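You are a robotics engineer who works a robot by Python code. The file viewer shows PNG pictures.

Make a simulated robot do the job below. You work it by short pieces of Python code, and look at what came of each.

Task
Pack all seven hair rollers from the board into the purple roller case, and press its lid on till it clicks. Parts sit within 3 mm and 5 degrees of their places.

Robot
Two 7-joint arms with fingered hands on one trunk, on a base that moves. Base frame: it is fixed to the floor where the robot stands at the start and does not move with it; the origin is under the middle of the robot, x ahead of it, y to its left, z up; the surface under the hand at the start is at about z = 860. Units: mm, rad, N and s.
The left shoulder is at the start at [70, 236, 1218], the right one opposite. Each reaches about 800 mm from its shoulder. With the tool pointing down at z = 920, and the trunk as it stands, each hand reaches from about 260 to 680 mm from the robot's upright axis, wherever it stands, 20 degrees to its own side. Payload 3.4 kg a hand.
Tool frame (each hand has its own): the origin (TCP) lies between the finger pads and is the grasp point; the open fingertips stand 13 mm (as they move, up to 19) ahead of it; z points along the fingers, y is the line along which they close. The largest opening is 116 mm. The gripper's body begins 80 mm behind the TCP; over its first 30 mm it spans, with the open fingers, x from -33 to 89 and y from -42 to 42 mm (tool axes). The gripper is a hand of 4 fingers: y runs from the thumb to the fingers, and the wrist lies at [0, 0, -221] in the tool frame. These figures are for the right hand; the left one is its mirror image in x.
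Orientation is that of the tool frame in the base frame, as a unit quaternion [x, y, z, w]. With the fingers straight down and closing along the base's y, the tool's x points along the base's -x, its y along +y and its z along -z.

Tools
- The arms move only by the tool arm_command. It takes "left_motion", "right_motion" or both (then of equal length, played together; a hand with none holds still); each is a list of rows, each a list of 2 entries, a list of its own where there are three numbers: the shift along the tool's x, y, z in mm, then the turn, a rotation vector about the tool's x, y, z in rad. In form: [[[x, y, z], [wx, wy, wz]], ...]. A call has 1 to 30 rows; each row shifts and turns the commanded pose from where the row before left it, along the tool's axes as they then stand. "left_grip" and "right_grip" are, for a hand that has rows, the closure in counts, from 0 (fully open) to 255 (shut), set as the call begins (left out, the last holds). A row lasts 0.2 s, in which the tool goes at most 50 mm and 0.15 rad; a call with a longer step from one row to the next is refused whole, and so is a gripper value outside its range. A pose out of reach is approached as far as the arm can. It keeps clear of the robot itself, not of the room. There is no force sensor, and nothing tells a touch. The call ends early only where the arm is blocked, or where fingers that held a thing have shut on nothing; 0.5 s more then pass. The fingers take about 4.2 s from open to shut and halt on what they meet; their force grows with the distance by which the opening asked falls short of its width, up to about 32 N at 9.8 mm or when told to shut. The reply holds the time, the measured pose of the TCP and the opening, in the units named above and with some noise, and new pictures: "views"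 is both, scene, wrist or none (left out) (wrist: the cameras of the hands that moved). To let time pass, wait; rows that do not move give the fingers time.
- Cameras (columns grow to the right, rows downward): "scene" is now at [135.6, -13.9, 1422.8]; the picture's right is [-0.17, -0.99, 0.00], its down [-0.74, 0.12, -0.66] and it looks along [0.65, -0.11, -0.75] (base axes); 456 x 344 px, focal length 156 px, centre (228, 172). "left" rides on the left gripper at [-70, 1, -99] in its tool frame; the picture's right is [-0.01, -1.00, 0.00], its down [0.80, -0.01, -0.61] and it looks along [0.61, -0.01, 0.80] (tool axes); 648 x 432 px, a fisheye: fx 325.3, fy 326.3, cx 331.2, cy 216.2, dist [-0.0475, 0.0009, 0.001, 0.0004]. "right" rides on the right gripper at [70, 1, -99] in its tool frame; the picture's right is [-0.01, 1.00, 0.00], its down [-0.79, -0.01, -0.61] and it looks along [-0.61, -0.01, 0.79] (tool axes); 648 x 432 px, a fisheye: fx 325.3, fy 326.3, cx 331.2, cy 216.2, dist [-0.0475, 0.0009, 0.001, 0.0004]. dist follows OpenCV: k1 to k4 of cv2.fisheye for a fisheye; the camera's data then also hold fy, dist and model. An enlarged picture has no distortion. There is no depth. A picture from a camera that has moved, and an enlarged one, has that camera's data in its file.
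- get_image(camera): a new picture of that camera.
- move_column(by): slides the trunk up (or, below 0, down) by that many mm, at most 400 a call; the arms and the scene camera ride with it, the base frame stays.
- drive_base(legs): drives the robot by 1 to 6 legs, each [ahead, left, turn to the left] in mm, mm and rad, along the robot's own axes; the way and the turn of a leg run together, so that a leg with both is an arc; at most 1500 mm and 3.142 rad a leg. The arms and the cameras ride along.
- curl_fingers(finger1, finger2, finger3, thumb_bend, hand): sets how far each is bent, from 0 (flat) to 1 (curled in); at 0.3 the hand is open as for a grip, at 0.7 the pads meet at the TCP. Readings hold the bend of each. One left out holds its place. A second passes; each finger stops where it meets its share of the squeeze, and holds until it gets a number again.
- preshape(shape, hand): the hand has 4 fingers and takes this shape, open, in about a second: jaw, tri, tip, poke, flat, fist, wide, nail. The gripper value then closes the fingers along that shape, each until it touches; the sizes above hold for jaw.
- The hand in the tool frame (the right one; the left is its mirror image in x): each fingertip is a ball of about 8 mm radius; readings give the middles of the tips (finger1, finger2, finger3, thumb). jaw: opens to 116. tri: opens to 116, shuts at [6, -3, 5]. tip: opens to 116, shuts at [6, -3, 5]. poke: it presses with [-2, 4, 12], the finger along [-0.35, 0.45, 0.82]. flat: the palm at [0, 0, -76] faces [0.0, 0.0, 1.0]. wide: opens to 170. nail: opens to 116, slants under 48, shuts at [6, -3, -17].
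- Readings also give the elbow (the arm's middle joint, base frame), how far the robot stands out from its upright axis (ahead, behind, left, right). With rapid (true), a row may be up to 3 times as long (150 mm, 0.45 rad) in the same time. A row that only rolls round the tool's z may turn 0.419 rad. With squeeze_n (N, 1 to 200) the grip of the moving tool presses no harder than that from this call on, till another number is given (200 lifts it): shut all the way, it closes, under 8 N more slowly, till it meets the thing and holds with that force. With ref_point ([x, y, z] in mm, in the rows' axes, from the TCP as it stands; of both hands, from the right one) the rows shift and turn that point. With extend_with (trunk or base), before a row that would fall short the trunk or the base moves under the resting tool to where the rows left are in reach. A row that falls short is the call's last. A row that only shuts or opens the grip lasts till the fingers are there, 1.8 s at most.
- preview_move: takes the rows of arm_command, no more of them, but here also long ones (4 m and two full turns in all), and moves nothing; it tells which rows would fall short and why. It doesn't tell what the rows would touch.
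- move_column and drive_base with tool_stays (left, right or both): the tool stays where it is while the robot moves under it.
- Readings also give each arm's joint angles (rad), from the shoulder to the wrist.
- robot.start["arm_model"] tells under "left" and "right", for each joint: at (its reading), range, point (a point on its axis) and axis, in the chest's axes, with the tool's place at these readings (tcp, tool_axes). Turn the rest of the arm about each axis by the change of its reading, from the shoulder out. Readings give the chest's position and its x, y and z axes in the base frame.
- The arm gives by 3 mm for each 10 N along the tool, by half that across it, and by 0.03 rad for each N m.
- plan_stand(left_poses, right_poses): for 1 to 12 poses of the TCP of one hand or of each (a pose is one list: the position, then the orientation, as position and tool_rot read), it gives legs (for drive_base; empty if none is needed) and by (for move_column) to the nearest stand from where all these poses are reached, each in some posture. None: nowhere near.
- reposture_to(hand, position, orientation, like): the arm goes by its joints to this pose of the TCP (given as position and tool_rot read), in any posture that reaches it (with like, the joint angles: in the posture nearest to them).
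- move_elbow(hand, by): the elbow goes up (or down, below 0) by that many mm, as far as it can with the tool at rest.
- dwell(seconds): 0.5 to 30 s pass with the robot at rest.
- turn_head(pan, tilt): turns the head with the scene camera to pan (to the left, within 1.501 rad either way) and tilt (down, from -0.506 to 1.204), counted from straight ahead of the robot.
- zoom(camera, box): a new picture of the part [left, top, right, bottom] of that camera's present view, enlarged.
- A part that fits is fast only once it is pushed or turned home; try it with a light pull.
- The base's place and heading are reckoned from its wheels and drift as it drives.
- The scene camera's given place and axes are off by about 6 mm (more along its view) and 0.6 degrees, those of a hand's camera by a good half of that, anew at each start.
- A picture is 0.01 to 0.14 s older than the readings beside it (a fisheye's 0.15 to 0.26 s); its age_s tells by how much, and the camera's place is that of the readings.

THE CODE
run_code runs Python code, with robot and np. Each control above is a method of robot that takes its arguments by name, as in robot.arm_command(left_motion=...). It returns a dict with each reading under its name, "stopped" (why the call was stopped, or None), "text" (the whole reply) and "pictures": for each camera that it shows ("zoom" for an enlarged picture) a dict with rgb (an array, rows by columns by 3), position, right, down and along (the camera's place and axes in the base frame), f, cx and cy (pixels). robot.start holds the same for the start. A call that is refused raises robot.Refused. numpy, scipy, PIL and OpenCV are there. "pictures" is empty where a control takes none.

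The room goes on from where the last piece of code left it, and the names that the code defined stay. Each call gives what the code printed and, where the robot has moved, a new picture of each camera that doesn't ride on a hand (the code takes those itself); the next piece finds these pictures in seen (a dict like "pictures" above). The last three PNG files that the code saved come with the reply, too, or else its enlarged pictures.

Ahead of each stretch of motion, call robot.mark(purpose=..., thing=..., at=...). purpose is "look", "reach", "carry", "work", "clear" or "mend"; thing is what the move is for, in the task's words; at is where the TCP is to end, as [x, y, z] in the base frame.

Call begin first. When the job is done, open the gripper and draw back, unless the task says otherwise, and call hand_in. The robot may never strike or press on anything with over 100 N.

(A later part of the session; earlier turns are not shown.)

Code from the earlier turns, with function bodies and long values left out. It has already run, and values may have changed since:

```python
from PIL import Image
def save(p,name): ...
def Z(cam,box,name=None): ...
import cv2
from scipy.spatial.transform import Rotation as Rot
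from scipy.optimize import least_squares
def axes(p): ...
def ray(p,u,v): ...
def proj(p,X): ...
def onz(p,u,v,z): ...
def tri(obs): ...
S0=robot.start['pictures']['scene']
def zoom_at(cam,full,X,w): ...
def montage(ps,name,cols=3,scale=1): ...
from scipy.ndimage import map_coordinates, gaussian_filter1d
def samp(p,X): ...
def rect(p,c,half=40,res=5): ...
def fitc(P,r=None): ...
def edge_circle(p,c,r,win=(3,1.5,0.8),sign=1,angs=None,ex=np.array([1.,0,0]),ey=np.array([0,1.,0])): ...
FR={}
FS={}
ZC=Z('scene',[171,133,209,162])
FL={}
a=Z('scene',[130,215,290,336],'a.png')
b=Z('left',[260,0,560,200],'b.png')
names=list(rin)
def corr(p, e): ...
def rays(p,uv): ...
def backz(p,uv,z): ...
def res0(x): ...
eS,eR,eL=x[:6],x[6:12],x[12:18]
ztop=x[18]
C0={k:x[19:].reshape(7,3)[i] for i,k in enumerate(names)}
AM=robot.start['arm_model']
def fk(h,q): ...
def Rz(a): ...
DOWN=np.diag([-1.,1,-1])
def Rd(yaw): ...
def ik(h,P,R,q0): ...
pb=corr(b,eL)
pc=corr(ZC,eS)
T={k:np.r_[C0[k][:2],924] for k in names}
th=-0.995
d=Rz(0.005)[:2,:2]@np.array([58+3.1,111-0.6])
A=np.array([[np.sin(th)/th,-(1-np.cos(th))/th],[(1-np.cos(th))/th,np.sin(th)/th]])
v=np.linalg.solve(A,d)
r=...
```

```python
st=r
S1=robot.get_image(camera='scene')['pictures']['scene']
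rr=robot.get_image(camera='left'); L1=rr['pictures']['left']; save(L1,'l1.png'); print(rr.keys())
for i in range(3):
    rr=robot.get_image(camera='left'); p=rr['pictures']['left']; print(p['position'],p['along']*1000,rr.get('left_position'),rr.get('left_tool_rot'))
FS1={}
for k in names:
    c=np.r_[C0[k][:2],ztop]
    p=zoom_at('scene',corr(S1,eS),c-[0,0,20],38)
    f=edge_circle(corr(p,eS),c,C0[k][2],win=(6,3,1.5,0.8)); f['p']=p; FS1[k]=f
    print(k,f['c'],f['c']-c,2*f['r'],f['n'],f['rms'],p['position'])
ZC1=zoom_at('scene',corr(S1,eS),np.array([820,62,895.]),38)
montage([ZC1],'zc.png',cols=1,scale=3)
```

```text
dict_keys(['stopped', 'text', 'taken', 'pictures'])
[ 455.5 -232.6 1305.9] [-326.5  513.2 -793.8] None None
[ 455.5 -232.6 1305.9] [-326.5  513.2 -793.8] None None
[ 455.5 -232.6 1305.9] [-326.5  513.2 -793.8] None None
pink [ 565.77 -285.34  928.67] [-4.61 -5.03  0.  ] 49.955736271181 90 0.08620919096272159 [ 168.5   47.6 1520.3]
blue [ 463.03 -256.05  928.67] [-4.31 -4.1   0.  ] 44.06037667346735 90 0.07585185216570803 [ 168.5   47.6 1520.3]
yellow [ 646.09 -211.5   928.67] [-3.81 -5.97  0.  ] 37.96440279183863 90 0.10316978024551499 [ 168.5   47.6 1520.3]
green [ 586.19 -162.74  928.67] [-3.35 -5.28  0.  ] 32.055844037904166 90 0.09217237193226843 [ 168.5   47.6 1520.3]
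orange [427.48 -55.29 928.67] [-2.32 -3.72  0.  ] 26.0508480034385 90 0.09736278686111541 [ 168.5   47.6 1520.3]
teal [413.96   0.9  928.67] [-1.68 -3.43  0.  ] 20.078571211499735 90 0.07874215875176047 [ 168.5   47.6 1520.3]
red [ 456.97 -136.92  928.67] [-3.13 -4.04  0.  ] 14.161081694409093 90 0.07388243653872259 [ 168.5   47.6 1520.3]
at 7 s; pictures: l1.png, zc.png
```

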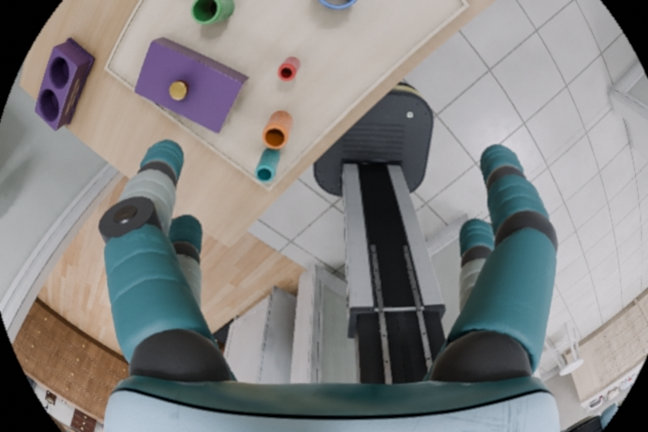

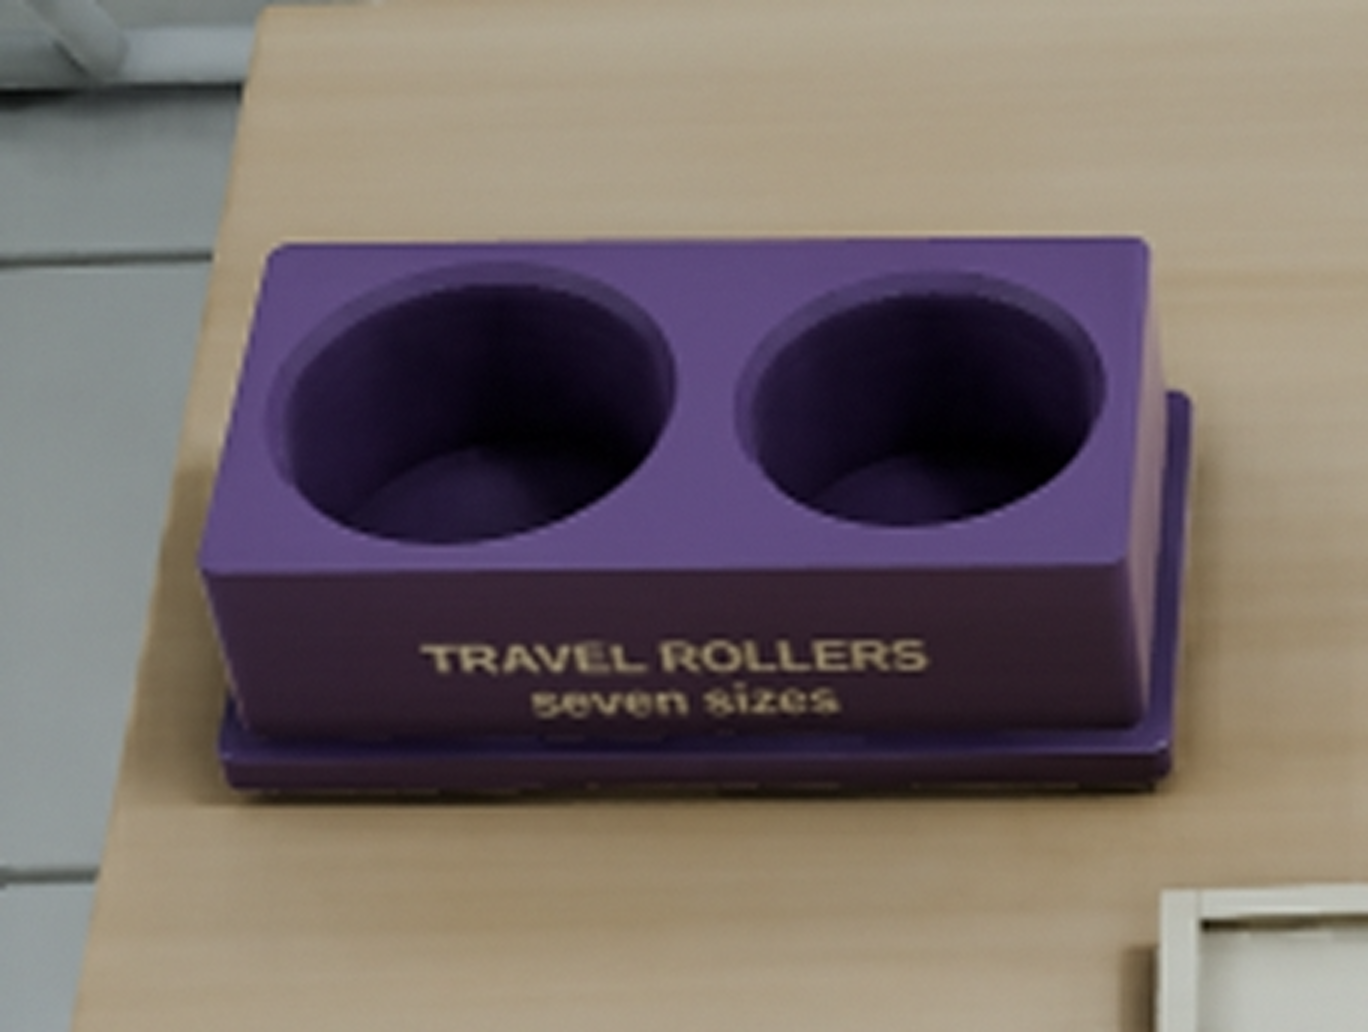

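```python
FL1={}
for k in ['blue','green','orange','teal','red']:
    c=FS1[k]['c']
    p=zoom_at('left',corr(L1,eL),c,90)
    f=edge_circle(corr(p,eL),c,C0[k][2],win=(5,3,1.5,0.8)); f['p']=p; FL1[k]=f
    print(k,f['c'],f['c']-c,2*f['r'],f['n'],f['rms'])
LC1=Z('left',[20,30,120,135]); LL1=Z('left',[130,30,255,140])
montage([LC1,LL1],'zc.png',cols=2,scale=1.5)
pc=corr(ZC1,eS)
for z in (908,914):
    print('case top',z,[onz(pc,u/3,v/3,z) for u,v in [(197,573),(1128,563),(1150,237),(272,243),(472,402),(920,397)]])
cc=np.array([820,56,912.])
montage([rect(corr(ZC1,eS),cc,90,4),rect(corr(LC1,eL),cc,90,4)],'zr.png',cols=2)
```

```text
blue [ 463.   -253.78  928.67] [-0.03  2.27  0.  ] 43.91318870787302 36 0.024247237932163174
green [ 585.7  -161.15  928.67] [-0.49  1.6   0.  ] 31.889510812809156 90 0.05578598461621565
orange [427.62 -53.96 928.67] [0.14 1.33 0.  ] 26.01216611259048 90 0.07076351153104812
teal [414.2    1.86 928.67] [0.24 0.97 0.  ] 20.078215125763354 90 0.045454477124396174
red [ 457.88 -133.6   928.67] [0.91 3.32 0.  ] 17.33586449512389 44 0.1604984675722906
case top 908 [array([805.81, 133.83, 908.  ]), array([776.01,  -5.88, 908.  ]), array([848.98, -21.24, 908.  ]), array([879.41, 118.06, 908.  ]), array([834.57,  89.49, 908.  ]), array([819.89,  20.31, 908.  ])]
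case top 914 [array([799.52, 132.95, 914.  ]), array([770.01,  -5.38, 914.  ]), array([842.26, -20.58, 914.  ]), array([872.39, 117.34, 914.  ]), array([828.  ,  89.06, 914.  ]), array([813.46,  20.56, 914.  ])]
at 7 s; pictures: zc.png, zr.png
```

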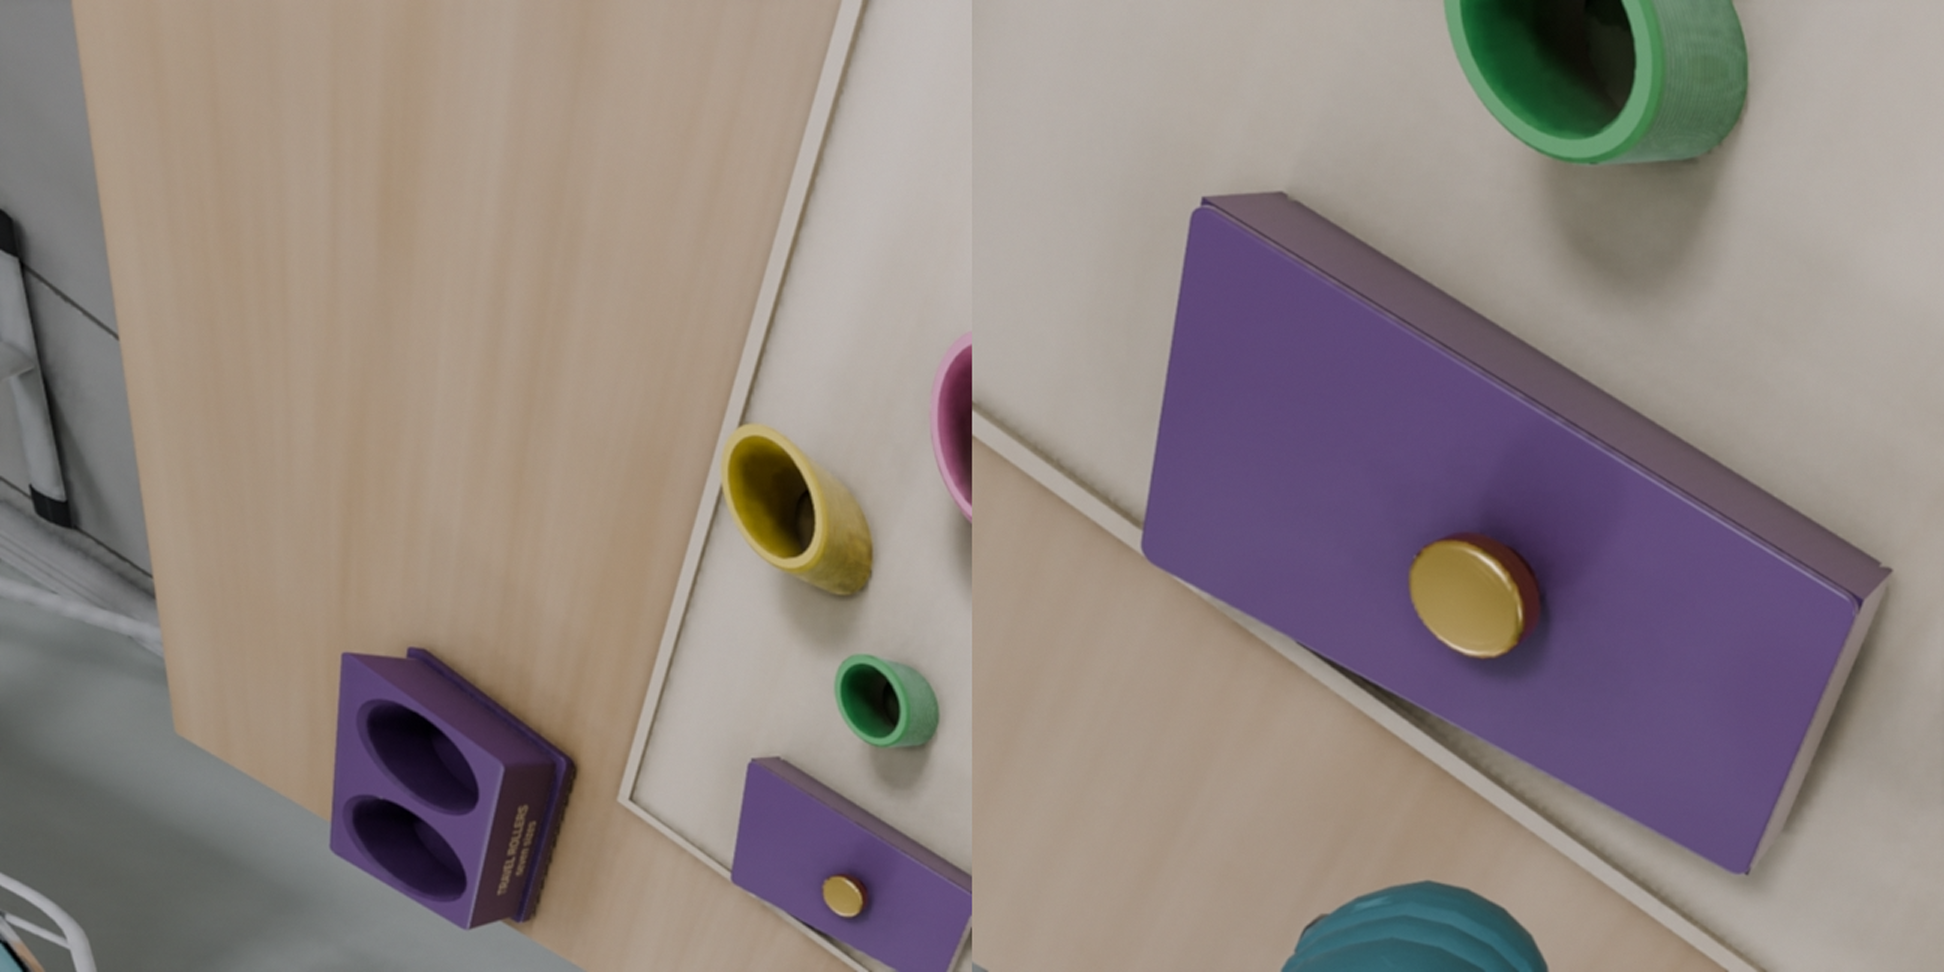

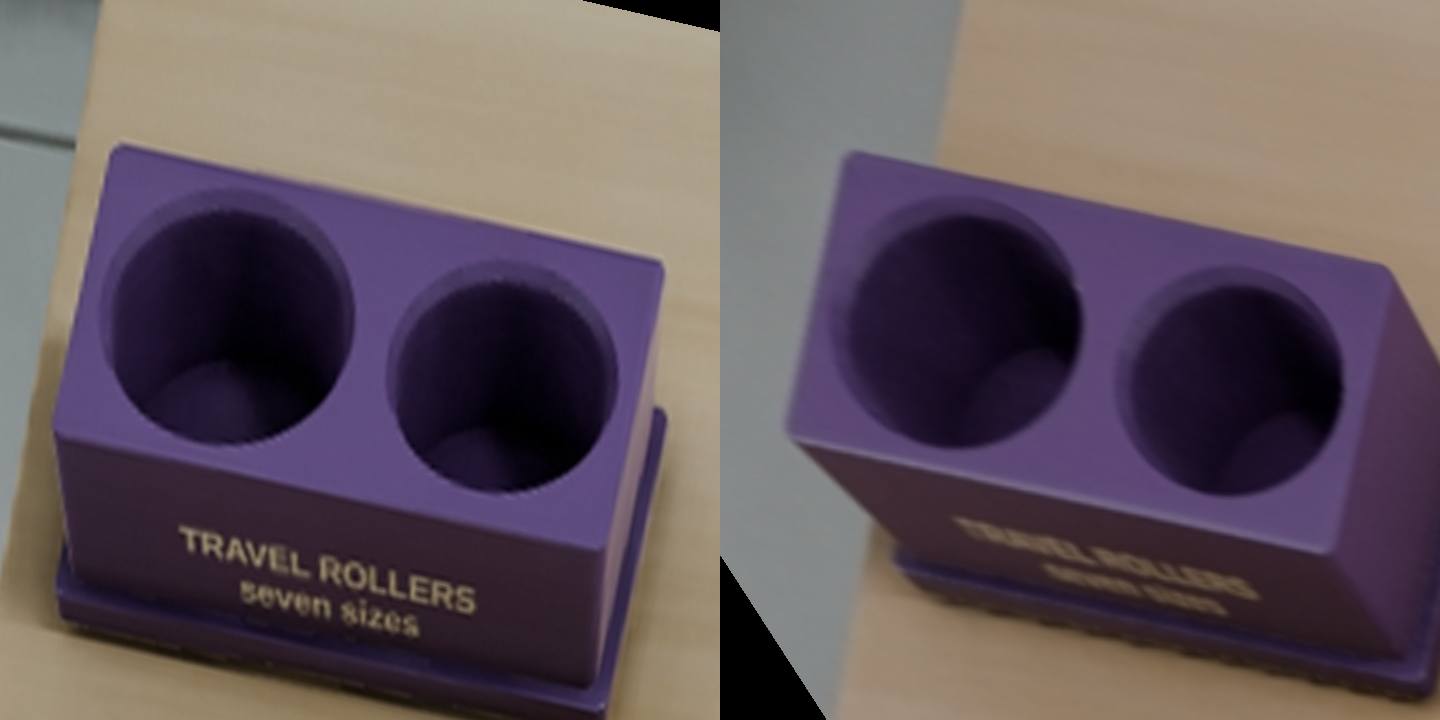

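```python
from scipy.spatial.transform import Slerp
from scipy.interpolate import BSpline
def meas(r=None):
    r=r or st
    return np.array(r['left_position'],float),Rot.from_quat(r['left_tool_rot']).as_matrix()
cmdP,cmdR=meas()
def mkrows(pts,R1=None,v=36,n=None,rfrac=(0,1)):
    C=np.array([cmdP]+[np.array(p,float) for p in pts]); k=min(2,len(C)-1)
    t=np.r_[np.zeros(k),np.linspace(0,1,len(C)-k+1),np.ones(k)]
    X=BSpline(t,C,k)(np.linspace(0,1,600)); s=np.r_[0,np.cumsum(np.linalg.norm(np.diff(X,axis=0),axis=1))]
    R1=cmdR if R1 is None else R1
    ang=np.linalg.norm(Rot.from_matrix(cmdR.T@R1).as_rotvec())
    if n is None: n=int(min(30,max(1,np.ceil(max(1.3*s[-1]/v,1.3*ang/0.13/(rfrac[1]-rfrac[0]))))))
    u=(np.arange(n)+.5)/n; w=np.minimum(1,np.minimum(u,1-u)/0.22); f=np.cumsum(w)/w.sum()
    sl=Slerp([0,1],Rot.from_matrix([cmdR,R1])); rows=[]; P,R=cmdP,cmdR; path=[]
    for fi in f:
        Pn=np.array([np.interp(fi*s[-1],s,X[:,j]) for j in range(3)]) if s[-1]>1e-6 else C[-1]
        Rn=sl(np.clip((fi-rfrac[0])/(rfrac[1]-rfrac[0]),0,1)).as_matrix()
        rows.append([(R.T@(Pn-P)).tolist(),Rot.from_matrix(R.T@Rn).as_rotvec().tolist()]); P,R=Pn,Rn; path.append(P)
    return rows,P,R,np.array(path)
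def show():
    P,R=meas()
    print('t',st['clock'],'stop',st['stopped'],'P',P,'dP',P-cmdP,'dR(mrad)',Rot.from_matrix(R@cmdR.T).as_rotvec()*1000,'gap',st['left_finger_gap'],'chest',st['chest position'],'base',st['robot x, y, heading'])
    print('  tips',st['left_fingertips'],'bend',st['left_bend'],'q',st['left_joint angles'])
def go(pts,R1=None,v=36,n=None,grip=None,sq=None,hold=0,rfrac=(0,1),check=True):
    global cmdP,cmdR,st
    rows,P,R,path=mkrows(pts,R1,v,n,rfrac)
    rows+= [[[0,0,0],[0,0,0]]]*hold
    kw={}
    if grip is not None: kw['left_grip']=int(grip)
    if sq is not None: kw['squeeze_n']=sq
    st=robot.arm_command(left_motion=rows,**kw)
    cmdP,cmdR=P,R
    show()
    if st['stopped']:
        print(st['text']); cmdP,cmdR=meas(); raise RuntimeError('stopped')
def grip(g,sq=None,n=1):
    global st
    kw={} if sq is None else {'squeeze_n':sq}
    st=robot.arm_command(left_motion=[[[0,0,0],[0,0,0]]]*n,left_grip=int(g),**kw); show()
def cnt(gap): return int(round(np.clip(255*(1-gap/116),0,255)))
def prev(pts,R1=None,**k):
    rows,_,_,path=mkrows(pts,R1,**k); print(robot.preview_move(left_motion=rows)['text']); return path
pk=np.array([565.7,-283.5,921])
prev([pk+[0,0,130],pk+[0,0,45]],Rd(-0.7))
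robot.mark(purpose='reach',thing='pink hair roller',at=pk.tolist())
go([pk+[0,0,130],pk+[0,0,45]],Rd(-0.7),grip=cnt(72))
L=robot.get_image(camera='left')['pictures']['left']; save(L,'l.png')
```

```text
every row is in reach
left fingertips at the last pose, as now bent (base frame): [[622.0, -244.0, 961.0], [593.0, -220.0, 961.0], [508.0, -321.0, 961.0], [537.0, -345.0, 961.0]]
t 10.5 stop None P [ 566.1 -283.2  966.4] dP [0.4 0.3 0.4] dR(mrad) [ 0.69  1.88 -2.33] gap 72.8 chest [62.5, 106.5, 1317.9] base [58.3, 110.6, -1.013]
  tips [[-19.0, 44.4, 5.6], [18.9, 43.8, 4.9], [18.6, -43.7, 5.6], [-19.1, -43.9, 5.2]] bend [0.45, 0.45, 0.45, 0.44] q [1.319, 0.45, -1.538, 0.913, -1.705, 1.37, -0.787]
at 11 s; pictures: scene, l.png
```

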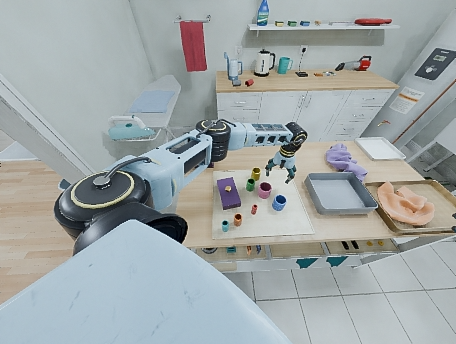

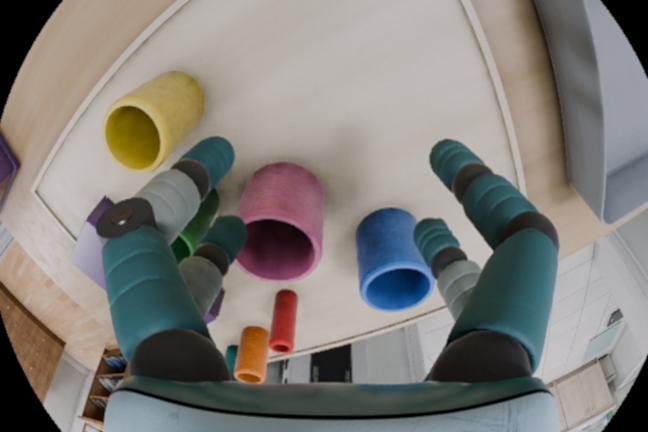

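```python
L=robot.get_image(camera='left')['pictures']['left']
print({k:v for k,v in L.items() if k!='rgb'})
def draw(p,pts,col=(255,0,0),im=None,r=3):
    im=p['rgb'].copy() if im is None else im
    for u,v in proj(p,np.array(pts)): 
        if abs(u)<5000 and abs(v)<5000: cv2.circle(im,(int(round((u-.5)*16)),int(round((v-.5)*16))),int(r*16),col,-1,cv2.LINE_AA,4)
    return im
P,R=meas(); tips=P+np.array(st['left_fingertips'])@R.T
im=draw(corr(L,eL),tips); im=draw(corr(L,eL),[FS1[k]['c'] for k in names],(0,255,0),im)
Image.fromarray(im).save('l.png')
S=robot.get_image(camera='scene')['pictures']['scene']
p=zoom_at('scene',corr(S,eS),P,90)
im=draw(corr(p,eS),tips,r=2); im=draw(corr(p,eS),[FS1[k]['c'] for k in names],(0,255,0),im,r=2)
montage([im],'zc.png',1,2)
```

```text
{'position': array([ 621. , -328.6, 1065.9]), 'right': array([-0.64, -0.77, -0.  ]), 'down': array([-0.61,  0.51,  0.61]), 'along': array([-0.47,  0.39, -0.79]), 'f': 325.3, 'cx': 331.2, 'cy': 216.2, 'fy': 326.3, 'dist': array([-0.05,  0.  ,  0.  ,  0.  ]), 'model': 'fisheye', 'age_s': 0.214}
at 11 s; pictures: l.png, zc.png
```

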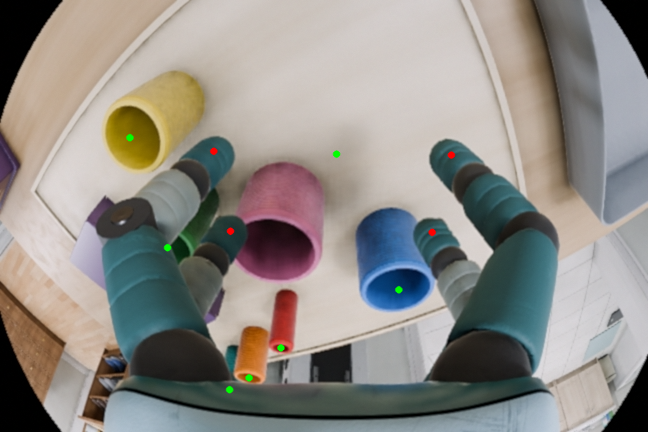

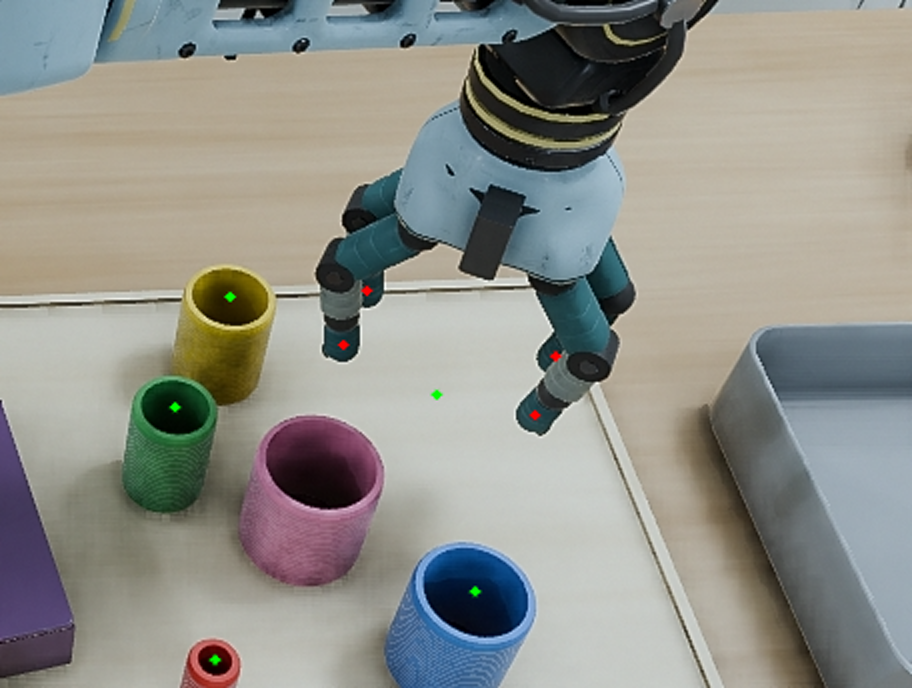

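```python
RI=dict(pink=25,blue=22,yellow=19,green=16,orange=13,teal=10,red=7)
OBS=[]  # station, cam, key, pic(raw), uv
def strip(p): return {k:v for k,v in p.items() if k!='rgb'}
def add(stn,cam,key,f,p=None): OBS.append((stn,cam,key,strip(p or f['p']),f['uv']))
for k in names:
    kk=k+'0' if k=='pink' else k
    add(0,'scene',kk,FS[k]); add(0,'right',kk,FR[k]); add(0,'left',kk,FL[k]); add(6.8,'scene',kk,FS1[k])
for k in ['blue','green','orange','teal']: add(6.8,'left',k,FL1[k])
EST={k:np.r_[FS1[k]['c'],RI[k]] for k in names}; EST['pink0']=EST['pink'].copy()
E={'scene':eS.copy(),'left':eL.copy(),'right':eR.copy()}
EST['pink'][:3]=onz(corr(p,eS),319/2,464/2,ztop)
FULL={}
def fulls():
    for c in ('scene','left'): FULL[c]=robot.get_image(camera=c)['pictures'][c]
def circ(c,r,n=90):
    A=np.linspace(0,2*np.pi,n,endpoint=False); return np.array(c[:3])+r*np.c_[np.cos(A),np.sin(A),0*A]
def zoom_pts(cam,pts,minw=None,pad=1.15):
    full=corr(FULL[cam],E[cam]); uv=proj(full,pts); H,W=full['rgb'].shape[:2]
    lo=uv.min(0); hi=uv.max(0); c=(lo+hi)/2; w,h=(hi-lo)*pad
    if cam=='scene': w=max(w,h*W/H,minw or 38); h=w*H/W
    else: w=h=max(w,h,minw or 80)
    box=[int(max(0,c[0]-w/2)),int(max(0,c[1]-h/2)),int(min(W,c[0]+w/2+1)),int(min(H,c[1]+h/2+1))]
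    return Z(cam,box)
def see(key,cam,win=(4,2,0.8),sign=1,angs=None,rec=True,nmin=35,tol=0.5):
    c=EST[key][:3]; r0=EST[key][3]
    p=zoom_pts(cam,circ(c,r0+9)); pc=corr(p,E[cam])
    try: f=edge_circle(pc,c,r0,win=win,sign=sign,angs=angs)
    except Exception as e:
        print(key,cam,'fail',e); return None,p['rgb']
    ok=f['n']>=nmin and abs(f['r']-r0)<tol
    print(f"{key:7s}{cam:6s}",f['c'],'d',(f['c']-c)[:2],'D %.2f n %d rms %.2f'%(2*f['r'],f['n'],f['rms']),'ok' if ok else 'BAD')
    if ok and rec: add(st['clock'],cam,key,f,p)
    f['ok']=ok; f['raw']=p
    return f,draw(pc,backz(pc,f['uv'],c[2]),(255,255,255),r=1)
STN={}
def bundle(verbose=True):
    global ztop,drift
    keys=sorted({o[2] for o in OBS}); stns=sorted({(o[0],o[1]) for o in OBS}); cams=['scene','right','left']
    def grp(k): return 1 if k.startswith('well') else 2 if k.startswith('in') else 0
    zs=[np.mean([EST[k][2] for k in keys if grp(k)==g] or [912]) for g in range(3)]
    x0=np.r_[np.concatenate([E[c] for c in cams]),zs,globals().get('drift',np.zeros(3)),np.array([EST[k][[0,1,3]] for k in keys]).ravel(),np.concatenate([STN.get(s,np.zeros(6)) for s in stns])]
    nk=len(keys)
    # compress each observation to 8 points on its fitted ellipse
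    Ms=[];Os=[];Ds=[];W=[]
    for stn,cam,key,p,uv in OBS:
        pc=corr(p,E[cam]); z=EST[key][2]; Pz=backz(pc,uv,z); q,_=fitc(Pz[:,:2])
        d=Pz[:,:2]-q[:2]; rr=np.linalg.norm(d,axis=1); pts=[]
        for ch in np.array_split(np.arange(len(d)),10):
            m=ch[len(ch)//2]; pts.append([*(q[:2]+d[m]/rr[m]*rr[ch].mean()),z])
        uv2=proj(pc,np.array(pts)); p0=corr(p,np.zeros(6))
        Ds.append(np.c_[(uv2[:,0]-p['cx'])/p['f'],(uv2[:,1]-p['cy'])/p['f'],np.ones(10)]); Ms.append(axes(p0)); Os.append(p['position'])
        dist=np.linalg.norm(EST[key][:3]-p['position']); W.append(np.sqrt(len(uv)/90)/(0.05+dist*(0.0003 if cam=='scene' else 0.0003)))
    Ms,Os,Ds,W=map(np.array,(Ms,Os,Ds,W))
    ci=np.array([cams.index(o[1]) for o in OBS]); ki=np.array([keys.index(o[2]) for o in OBS]); si=np.array([stns.index((o[0],o[1])) for o in OBS]); gi=np.array([grp(o[2]) for o in OBS]); old=np.array([o[0]==0 for o in OBS])
    pri=np.r_[[.008]*3,4,4,7,[.005]*3,2,2,4,[.005]*3,2,2,4]
    def f(x):
        e=x[:18].reshape(3,6)[ci]+x[24+3*nk:].reshape(-1,6)[si]; C=x[24:24+3*nk].reshape(-1,3)[ki]; z=x[18:21][gi]; dr=x[21:24]
        M2=np.einsum('nji,njk->nik',Rot.from_rotvec(e[:,:3]).as_matrix(),Ms); O=Os+np.einsum('nji,nj->ni',Ms,e[:,3:])
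        d=np.einsum('npi,nik->npk',Ds,M2); P=(O[:,None]+d*((z-O[:,2])[:,None]/d[...,2])[...,None])[...,:2]
        P[old]=P[old]@Rz(dr[2])[:2,:2].T+dr[:2]
        r=(np.linalg.norm(P-C[:,None,:2],axis=2)-C[:,2:3])*W[:,None]
        return np.r_[r.ravel(),x[:18]/pri,(x[24+3*nk:].reshape(-1,6)/np.array([.0015]*3+[.5]*3)).ravel(),(x[18:21]-zs)/30]
    s=least_squares(f,x0,x_scale='jac',loss='soft_l1',f_scale=2.5,max_nfev=30); x=s.x
    sd=np.sqrt(np.diag(np.linalg.pinv(s.jac.T@s.jac)))
    for i,c in enumerate(cams): E[c]=x[6*i:6*i+6]
    drift=x[21:24]
    for i,k in enumerate(keys): EST[k]=np.array([x[24+3*i],x[25+3*i],x[18+grp(k)],x[26+3*i]])
    for i,k in enumerate(stns): STN[k]=x[24+3*nk+6*i:30+3*nk+6*i]
    ztop=x[18]
    if verbose:
        for i in (0,2): print(cams[i],x[6*i:6*i+3]*1000,x[6*i+3:6*i+6],'sd',sd[6*i:6*i+3]*1000,sd[6*i+3:6*i+6])
        print('z',x[18:21],sd[18:21],'rms',np.std(s.fun[:len(OBS)*10]))
        print({k:EST[k].round(2).tolist() for k in keys})
fulls(); ims=[]
for k in ['pink','blue','yellow']:
    for cam in ('scene','left'): ims.append(see(k,cam)[1])
montage(ims,'zc.png',3)
bundle()
```

```text
pink   scene  [ 541.99 -217.74  928.67] d [ 1.42 -1.59] D 52.73 n 50 rms 0.18 BAD
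pink   left   [ 539.92 -216.72  928.67] d [-0.65 -0.58] D 50.04 n 74 rms 0.07 ok
blue   scene  [ 463.19 -256.14  928.67] d [ 0.16 -0.09] D 44.03 n 90 rms 0.08 ok
blue   left   [ 462.2  -255.31  928.67] d [-0.82  0.74] D 44.20 n 90 rms 0.05 ok
yellow scene  [ 646.24 -211.55  928.67] d [ 0.15 -0.06] D 37.95 n 90 rms 0.11 ok
yellow left   [ 645.02 -211.47  928.67] d [-1.06  0.03] D 37.93 n 90 rms 0.05 ok
scene [16.49 10.71  9.09] [0.46 2.19 6.31] sd [1.2  2.01 1.92] [1.29 1.64 1.77]
left [ 1.72 -2.32 -4.02] [-0.13  0.15  0.42] sd [1.15 1.75 1.88] [1.19 1.54 1.77]
z [928.93 912.   912.  ] [ 1.99 30.   30.  ] rms 0.35917535832940023
{'blue': [463.72, -255.79, 928.93, 22.03], 'green': [587.14, -163.04, 928.93, 15.99], 'orange': [428.8, -55.09, 928.93, 13.02], 'pink': [541.47, -217.2, 928.93, 25.03], 'pink0': [566.33, -285.52, 928.93, 24.93], 'red': [458.03, -136.75, 928.93, 7.03], 'teal': [415.42, 0.98, 928.93, 10.0], 'yellow': [646.85, -211.93, 928.93, 19.0]}
at 11 s; pictures: zc.png
```

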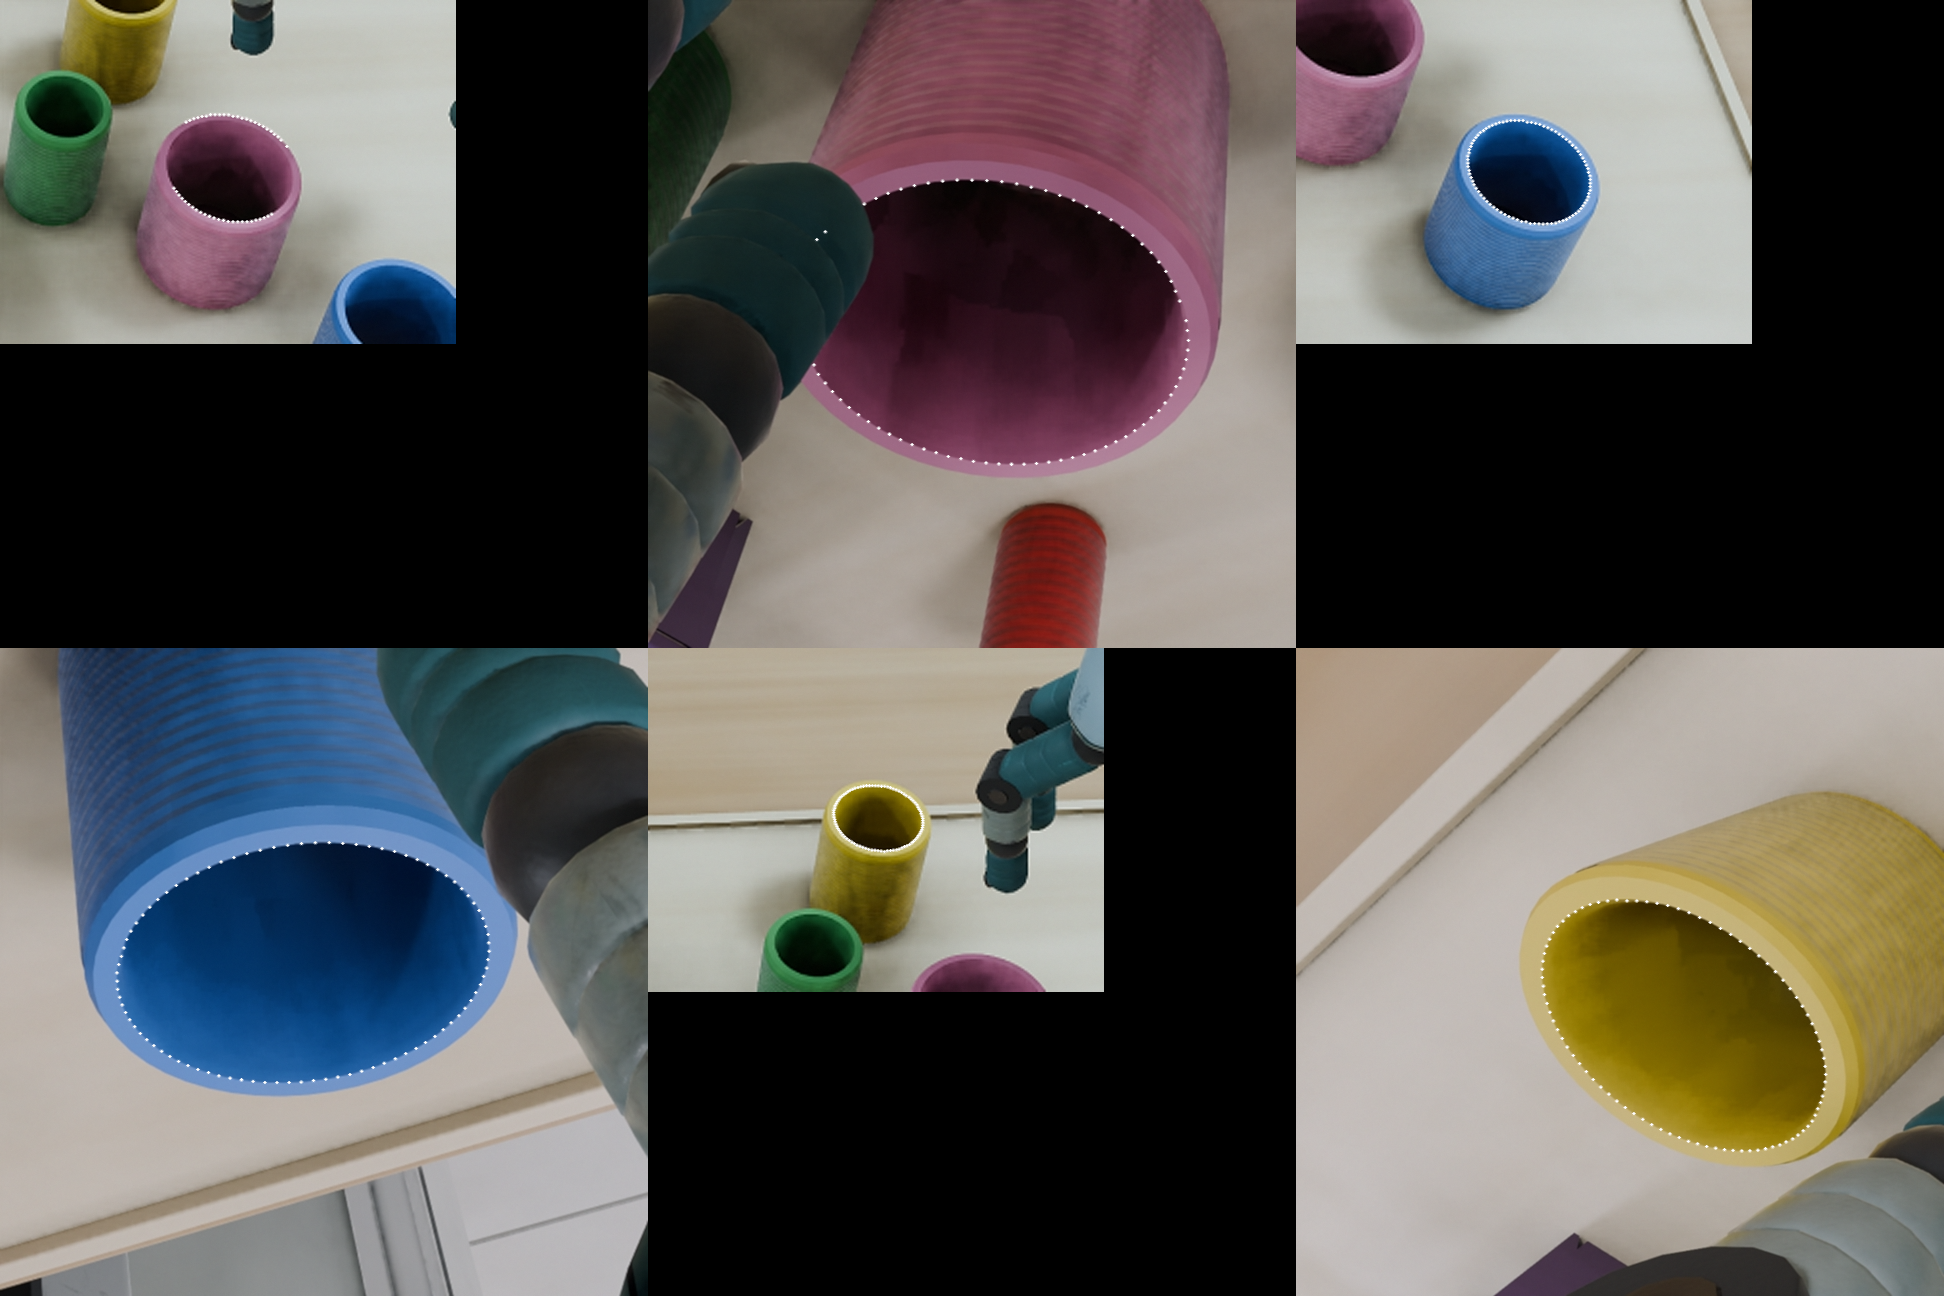

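```python
def sil(p,c,ax,R,hs,w=2.0):
    # silhouette offsets (perpendicular distance of the tangent plane from the axis) on both sides
    o=p['position']; out=[]
    for sgn in (1,-1):
        for h in hs:
            q=c+ax*h; d=o-q; d=d-ax*(d@ax); D=np.linalg.norm(d); d/=D; t=np.cross(ax,d)*sgn
            rs=np.arange(R-w-.6,R+w+.6,0.05); ca=rs/D
            X=q+rs[:,None]*(ca[:,None]*d+np.sqrt(1-ca**2)[:,None]*t)
            I=samp(p,X); g=np.nan_to_num(np.linalg.norm(gaussian_filter1d(I,4,axis=0,order=1),axis=-1)); g[abs(rs-R)>w]=0
            j=g.argmax(); out.append((sgn,h,rs[j],g[j],X[j]))
    return out
ims=[]
for k in ['blue','yellow','pink']:
    c=EST[k][:3]; p=zoom_pts('left',np.r_[circ(c,RI[k]+7),circ(c-[0,0,62],RI[k]+7)]); pc=corr(p,E['left']+STN[(st['clock'],'left')])
    o=sil(pc,c,np.array([0,0,-1.]),RI[k]+4,[1,2,3,5,10,20,30,40,50,54,56,58])
    print(k,np.array([x[2] for x in o]).reshape(2,-1))
    d=pc['position']-c; d[2]=0; d/=np.linalg.norm(d); hs=np.arange(50,70,.1)
    I=samp(pc,c+d*(RI[k]+4)-hs[:,None]*np.array([0,0,1])); g=np.linalg.norm(gaussian_filter1d(I,4,axis=0,order=1),axis=-1); print('H',hs[np.nanargmax(g)])
    ims.append(p['rgb'])
    p=zoom_pts('scene',np.r_[circ(c,RI[k]+7),circ(c-[0,0,62],RI[k]+7)]); pc=corr(p,E['scene']+STN[(st['clock'],'scene')])
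    d=pc['position']-c; d[2]=0; d/=np.linalg.norm(d)
    I=samp(pc,c+d*(RI[k]+4)-hs[:,None]*np.array([0,0,1])); g=np.linalg.norm(gaussian_filter1d(I,4,axis=0,order=1),axis=-1); print('H scene',hs[np.nanargmax(g)])
montage(ims,'zc.png',3)
see('pink','scene',win=(2,.8));see('green','scene',win=(2,.8));
```

```text
blue [[25.75 25.35 24.95 24.75 24.9  26.8  27.5  27.45 25.4  26.65 26.55 24.  ]
 [25.9  25.9  26.05 26.2  26.2  26.2  26.15 26.1  26.1  26.1  26.15 26.05]]
H 59.20000000000013
H scene 58.700000000000124
yellow [[22.85 22.95 23.05 23.15 23.15 23.25 23.2  23.25 23.3  23.25 23.25 23.2 ]
 [22.9  23.05 23.15 23.2  23.2  23.2  23.15 23.2  23.15 23.15 23.15 23.1 ]]
H 59.10000000000013
H scene 50.70000000000001
pink [[28.9  29.   29.15 29.2  29.2  29.25 29.25 29.3  29.3  29.25 29.2  29.2 ]
 [28.3  30.7  28.7  28.15 29.   29.15 29.1  28.1  27.95 29.1  27.   28.9 ]]
H 59.400000000000134
H scene 62.20000000000017
pink   scene  [ 541.29 -216.84  928.93] d [-0.18  0.36] D 50.00 n 90 rms 0.09 ok
green  scene  [ 586.97 -162.66  928.93] d [-0.17  0.39] D 32.06 n 90 rms 0.09 ok
at 11 s; pictures: zc.png
```

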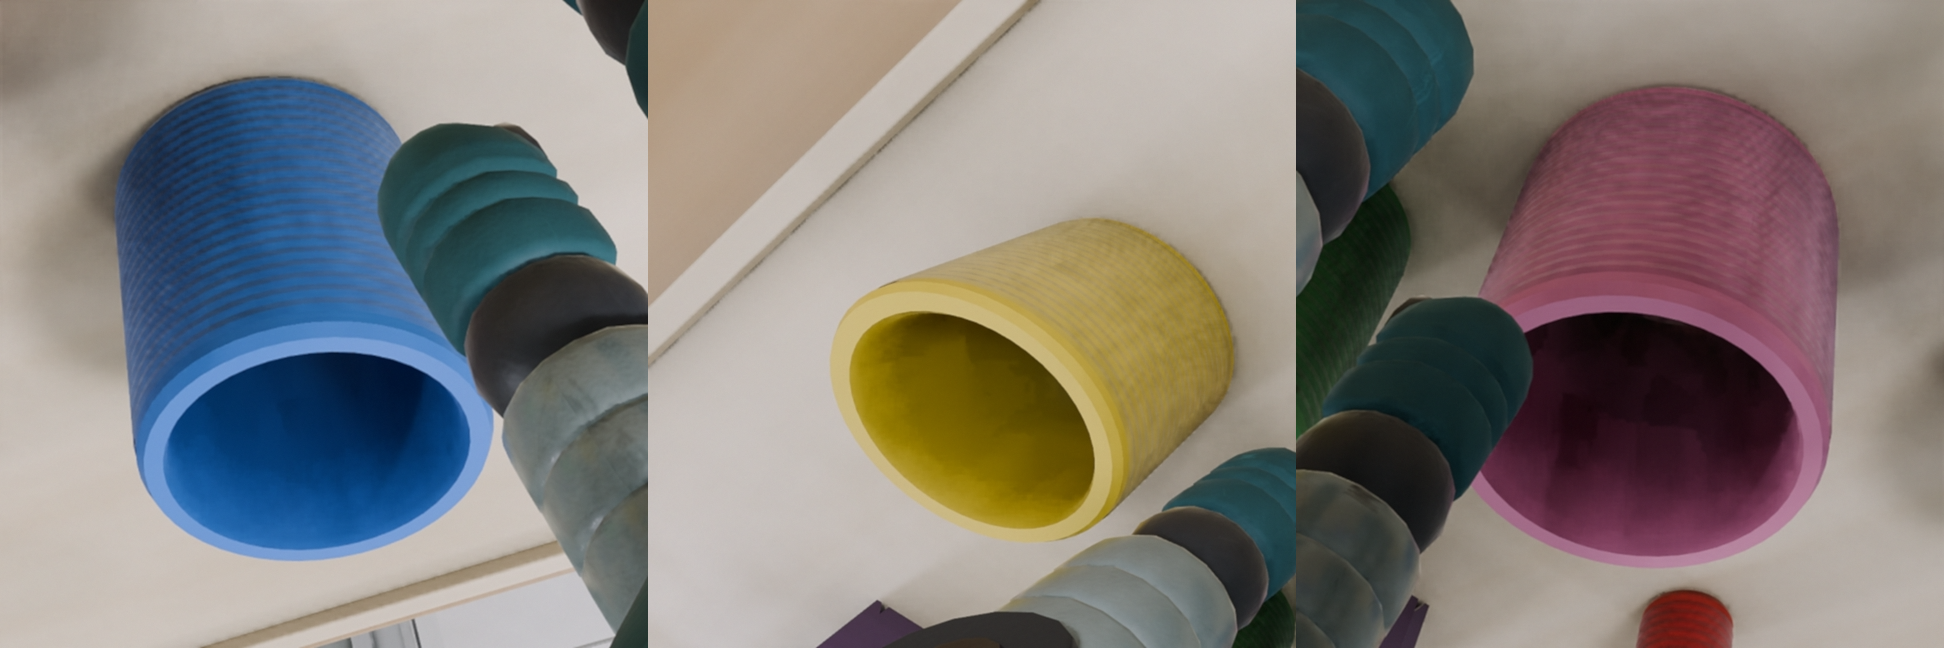

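```python
pk=np.r_[EST['pink'][:2],926.5]
robot.mark(purpose='reach',thing='pink hair roller',at=pk.tolist())
go([pk+[0,0,42],pk+[0,0,23]],Rd(-0.7),grip=cnt(59),v=28)
fulls(); ims=[]
for k in ['pink','blue','yellow']:
    for cam in ('scene','left'): ims.append(see(k,cam,win=(2.5,.8))[1])
bundle(); save(FULL['left'],'l.png')
```

```text
t 11.9 stop None P [ 541.3 -215.6  949.9] dP [-0.17  1.6   0.4 ] dR(mrad) [ 0.    0.   -2.33] gap 58.0 chest [62.7, 106.7, 1317.9] base [58.3, 110.6, -1.013]
  tips [[-20.1, 36.8, 4.2], [18.7, 37.1, 4.5], [18.9, -37.4, 4.0], [-19.1, -36.4, 4.4]] bend [0.5, 0.5, 0.5, 0.5] q [1.265, 0.728, -1.567, 1.386, -1.763, 1.332, -0.581]
pink   scene  [ 541.3  -217.03  928.93] d [-0.17  0.17] D 49.93 n 84 rms 0.10 ok
pink   left   [ 543.13 -217.55  928.93] d [ 1.66 -0.35] D 48.88 n 83 rms 0.08 BAD
blue   scene  [ 463.83 -255.85  928.93] d [ 0.11 -0.06] D 43.97 n 90 rms 0.07 ok
blue   left   [ 464.01 -257.23  928.93] d [ 0.29 -1.44] D 45.62 n 33 rms 0.21 BAD
yellow scene  [ 646.98 -211.77  928.93] d [0.13 0.16] D 37.66 n 57 rms 0.14 ok
yellow left   [ 645.92 -212.61  928.93] d [-0.92 -0.68] D 36.97 n 90 rms 0.08 BAD
scene [16.41 10.24  9.31] [0.73 2.09 6.15] sd [1.11 1.93 1.86] [1.27 1.63 1.75]
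left [ 1.77 -2.39 -4.31] [-0.12  0.21  0.47] sd [1.13 1.74 1.86] [1.19 1.53 1.76]
z [928.89 912.   912.  ] [ 1.99 30.   30.  ] rms 0.3739082050982632
{'blue': [463.73, -255.71, 928.89, 22.03], 'green': [587.11, -162.89, 928.89, 15.99], 'orange': [428.72, -55.0, 928.89, 13.02], 'pink': [541.39, -217.04, 928.89, 25.02], 'pink0': [566.35, -285.39, 928.89, 24.93], 'red': [457.99, -136.67, 928.89, 7.03], 'teal': [415.32, 1.07, 928.89, 10.01], 'yellow': [646.85, -211.78, 928.89, 19.01]}
at 12 s; pictures: scene, l.png
```

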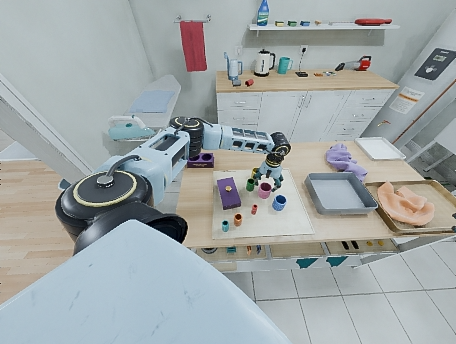

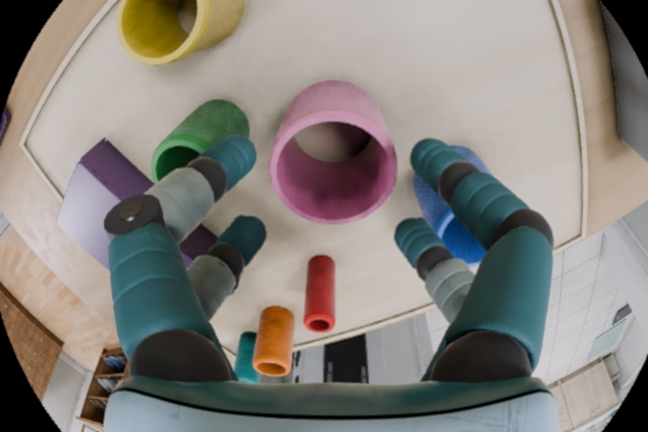

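```python
print(strip(FULL['left']))
rr=robot.get_image(camera='left'); print(rr['taken'],rr['text'],strip(rr['pictures']['left']))
fulls()
for k in ['pink','yellow','red','orange']: see(k,'left',win=(2.5,.8),rec=False)
```

```text
{'position': array([ 597.5, -261.8, 1049.6]), 'right': array([-0.64, -0.77,  0.  ]), 'down': array([-0.61,  0.51,  0.61]), 'along': array([-0.47,  0.39, -0.79]), 'f': 325.3, 'cx': 331.2, 'cy': 216.2, 'fy': 326.3, 'dist': array([-0.05,  0.  ,  0.  ,  0.  ]), 'model': 'fisheye', 'age_s': 0.224}
 taken {'position': array([ 597.5, -261.8, 1049.6]), 'right': array([-0.64, -0.77,  0.  ]), 'down': array([-0.61,  0.51,  0.61]), 'along': array([-0.47,  0.39, -0.79]), 'f': 325.3, 'cx': 331.2, 'cy': 216.2, 'fy': 326.3, 'dist': array([-0.05,  0.  ,  0.  ,  0.  ]), 'model': 'fisheye', 'age_s': 0.224}
pink   left   [ 543.04 -217.48  928.89] d [ 1.65 -0.44] D 48.89 n 81 rms 0.06 BAD
yellow left   [ 645.88 -212.53  928.89] d [-0.97 -0.75] D 36.99 n 90 rms 0.07 BAD
red    left   [ 460.11 -137.85  928.89] d [ 2.12 -1.18] D 16.61 n 51 rms 0.14 BAD
orange left   [430.94 -56.26 928.89] d [ 2.22 -1.26] D 27.63 n 27 rms 0.18 BAD
at 12 s; pictures: 094_zoom.png, 095_zoom.png, 096_zoom.png
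```

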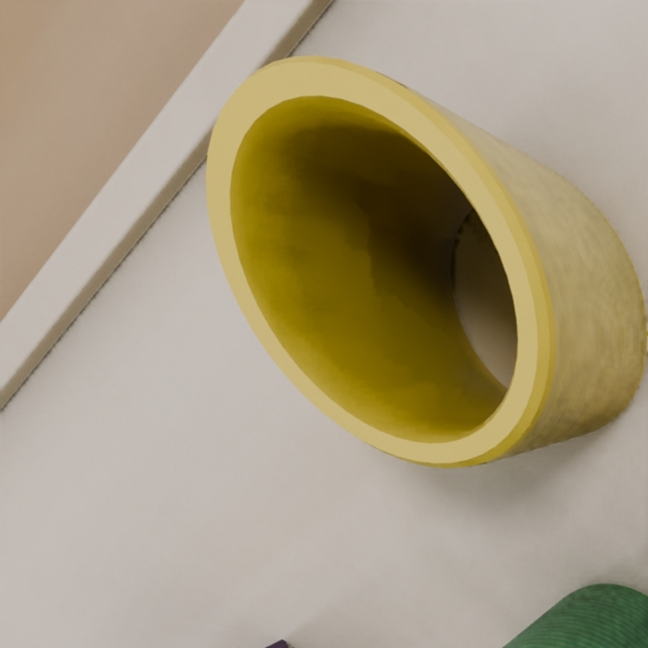

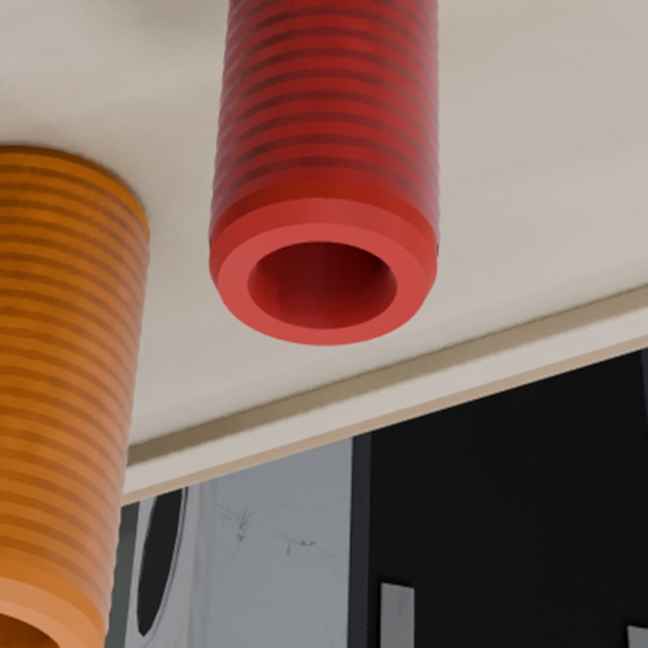

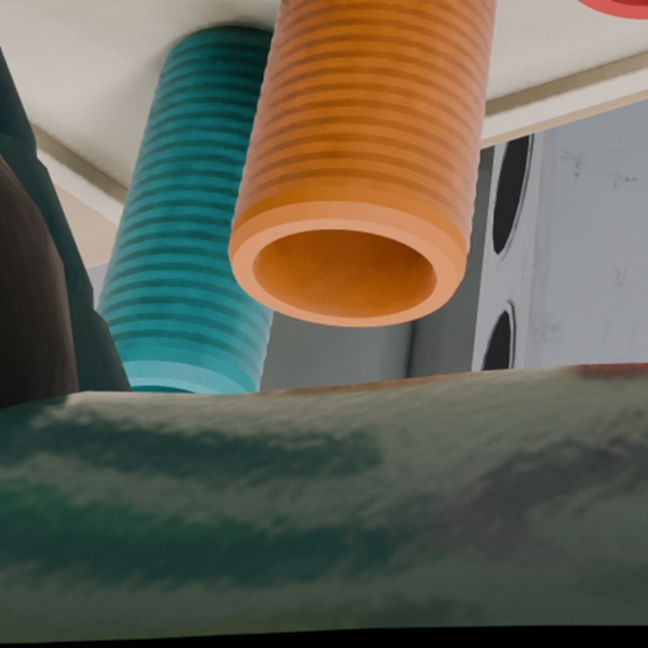

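```python
go([pk],n=3)
grip(255,sq=14)
fulls(); save(FULL['left'],'l.png')
for k in ['pink','yellow']: see(k,'left',win=(2.5,.8),rec=False)
p=zoom_pts('scene',np.r_[circ(pk,50),circ(pk-[0,0,60],50)]); montage([p],'zc.png',1,2)
```

```text
t 13.0 stop None P [ 541.6 -215.7  927. ] dP [0.13 1.5  0.5 ] dR(mrad) [ 3.25  3.07 -2.33] gap 58.1 chest [62.6, 106.9, 1317.9] base [58.3, 110.6, -1.013]
  tips [[-20.1, 36.8, 4.2], [18.7, 37.1, 4.5], [18.9, -37.4, 4.0], [-19.1, -36.4, 4.4]] bend [0.5, 0.5, 0.5, 0.5] q [1.227, 0.703, -1.58, 1.337, -1.778, 1.288, -0.593]
t 14.4 stop None P [ 541.5 -215.7  927. ] dP [0.03 1.5  0.5 ] dR(mrad) [ 0.69  1.88 -2.33] gap 40.9 chest [62.6, 106.8, 1317.9] base [58.3, 110.6, -1.013]
  tips [[-18.9, 29.0, 5.5], [19.2, 28.7, 4.1], [18.4, -27.6, 4.2], [-18.8, -26.2, 3.9]] bend [0.56, 0.56, 0.57, 0.56] q [1.227, 0.703, -1.58, 1.339, -1.778, 1.288, -0.593]
pink   left   [ 542.27 -214.98  928.89] d [0.88 2.07] D 50.02 n 77 rms 0.11 ok
yellow left   [ 647.32 -211.94  928.89] d [ 0.47 -0.17] D 38.04 n 90 rms 0.06 ok
at 14 s; pictures: scene, l.png, zc.png
```

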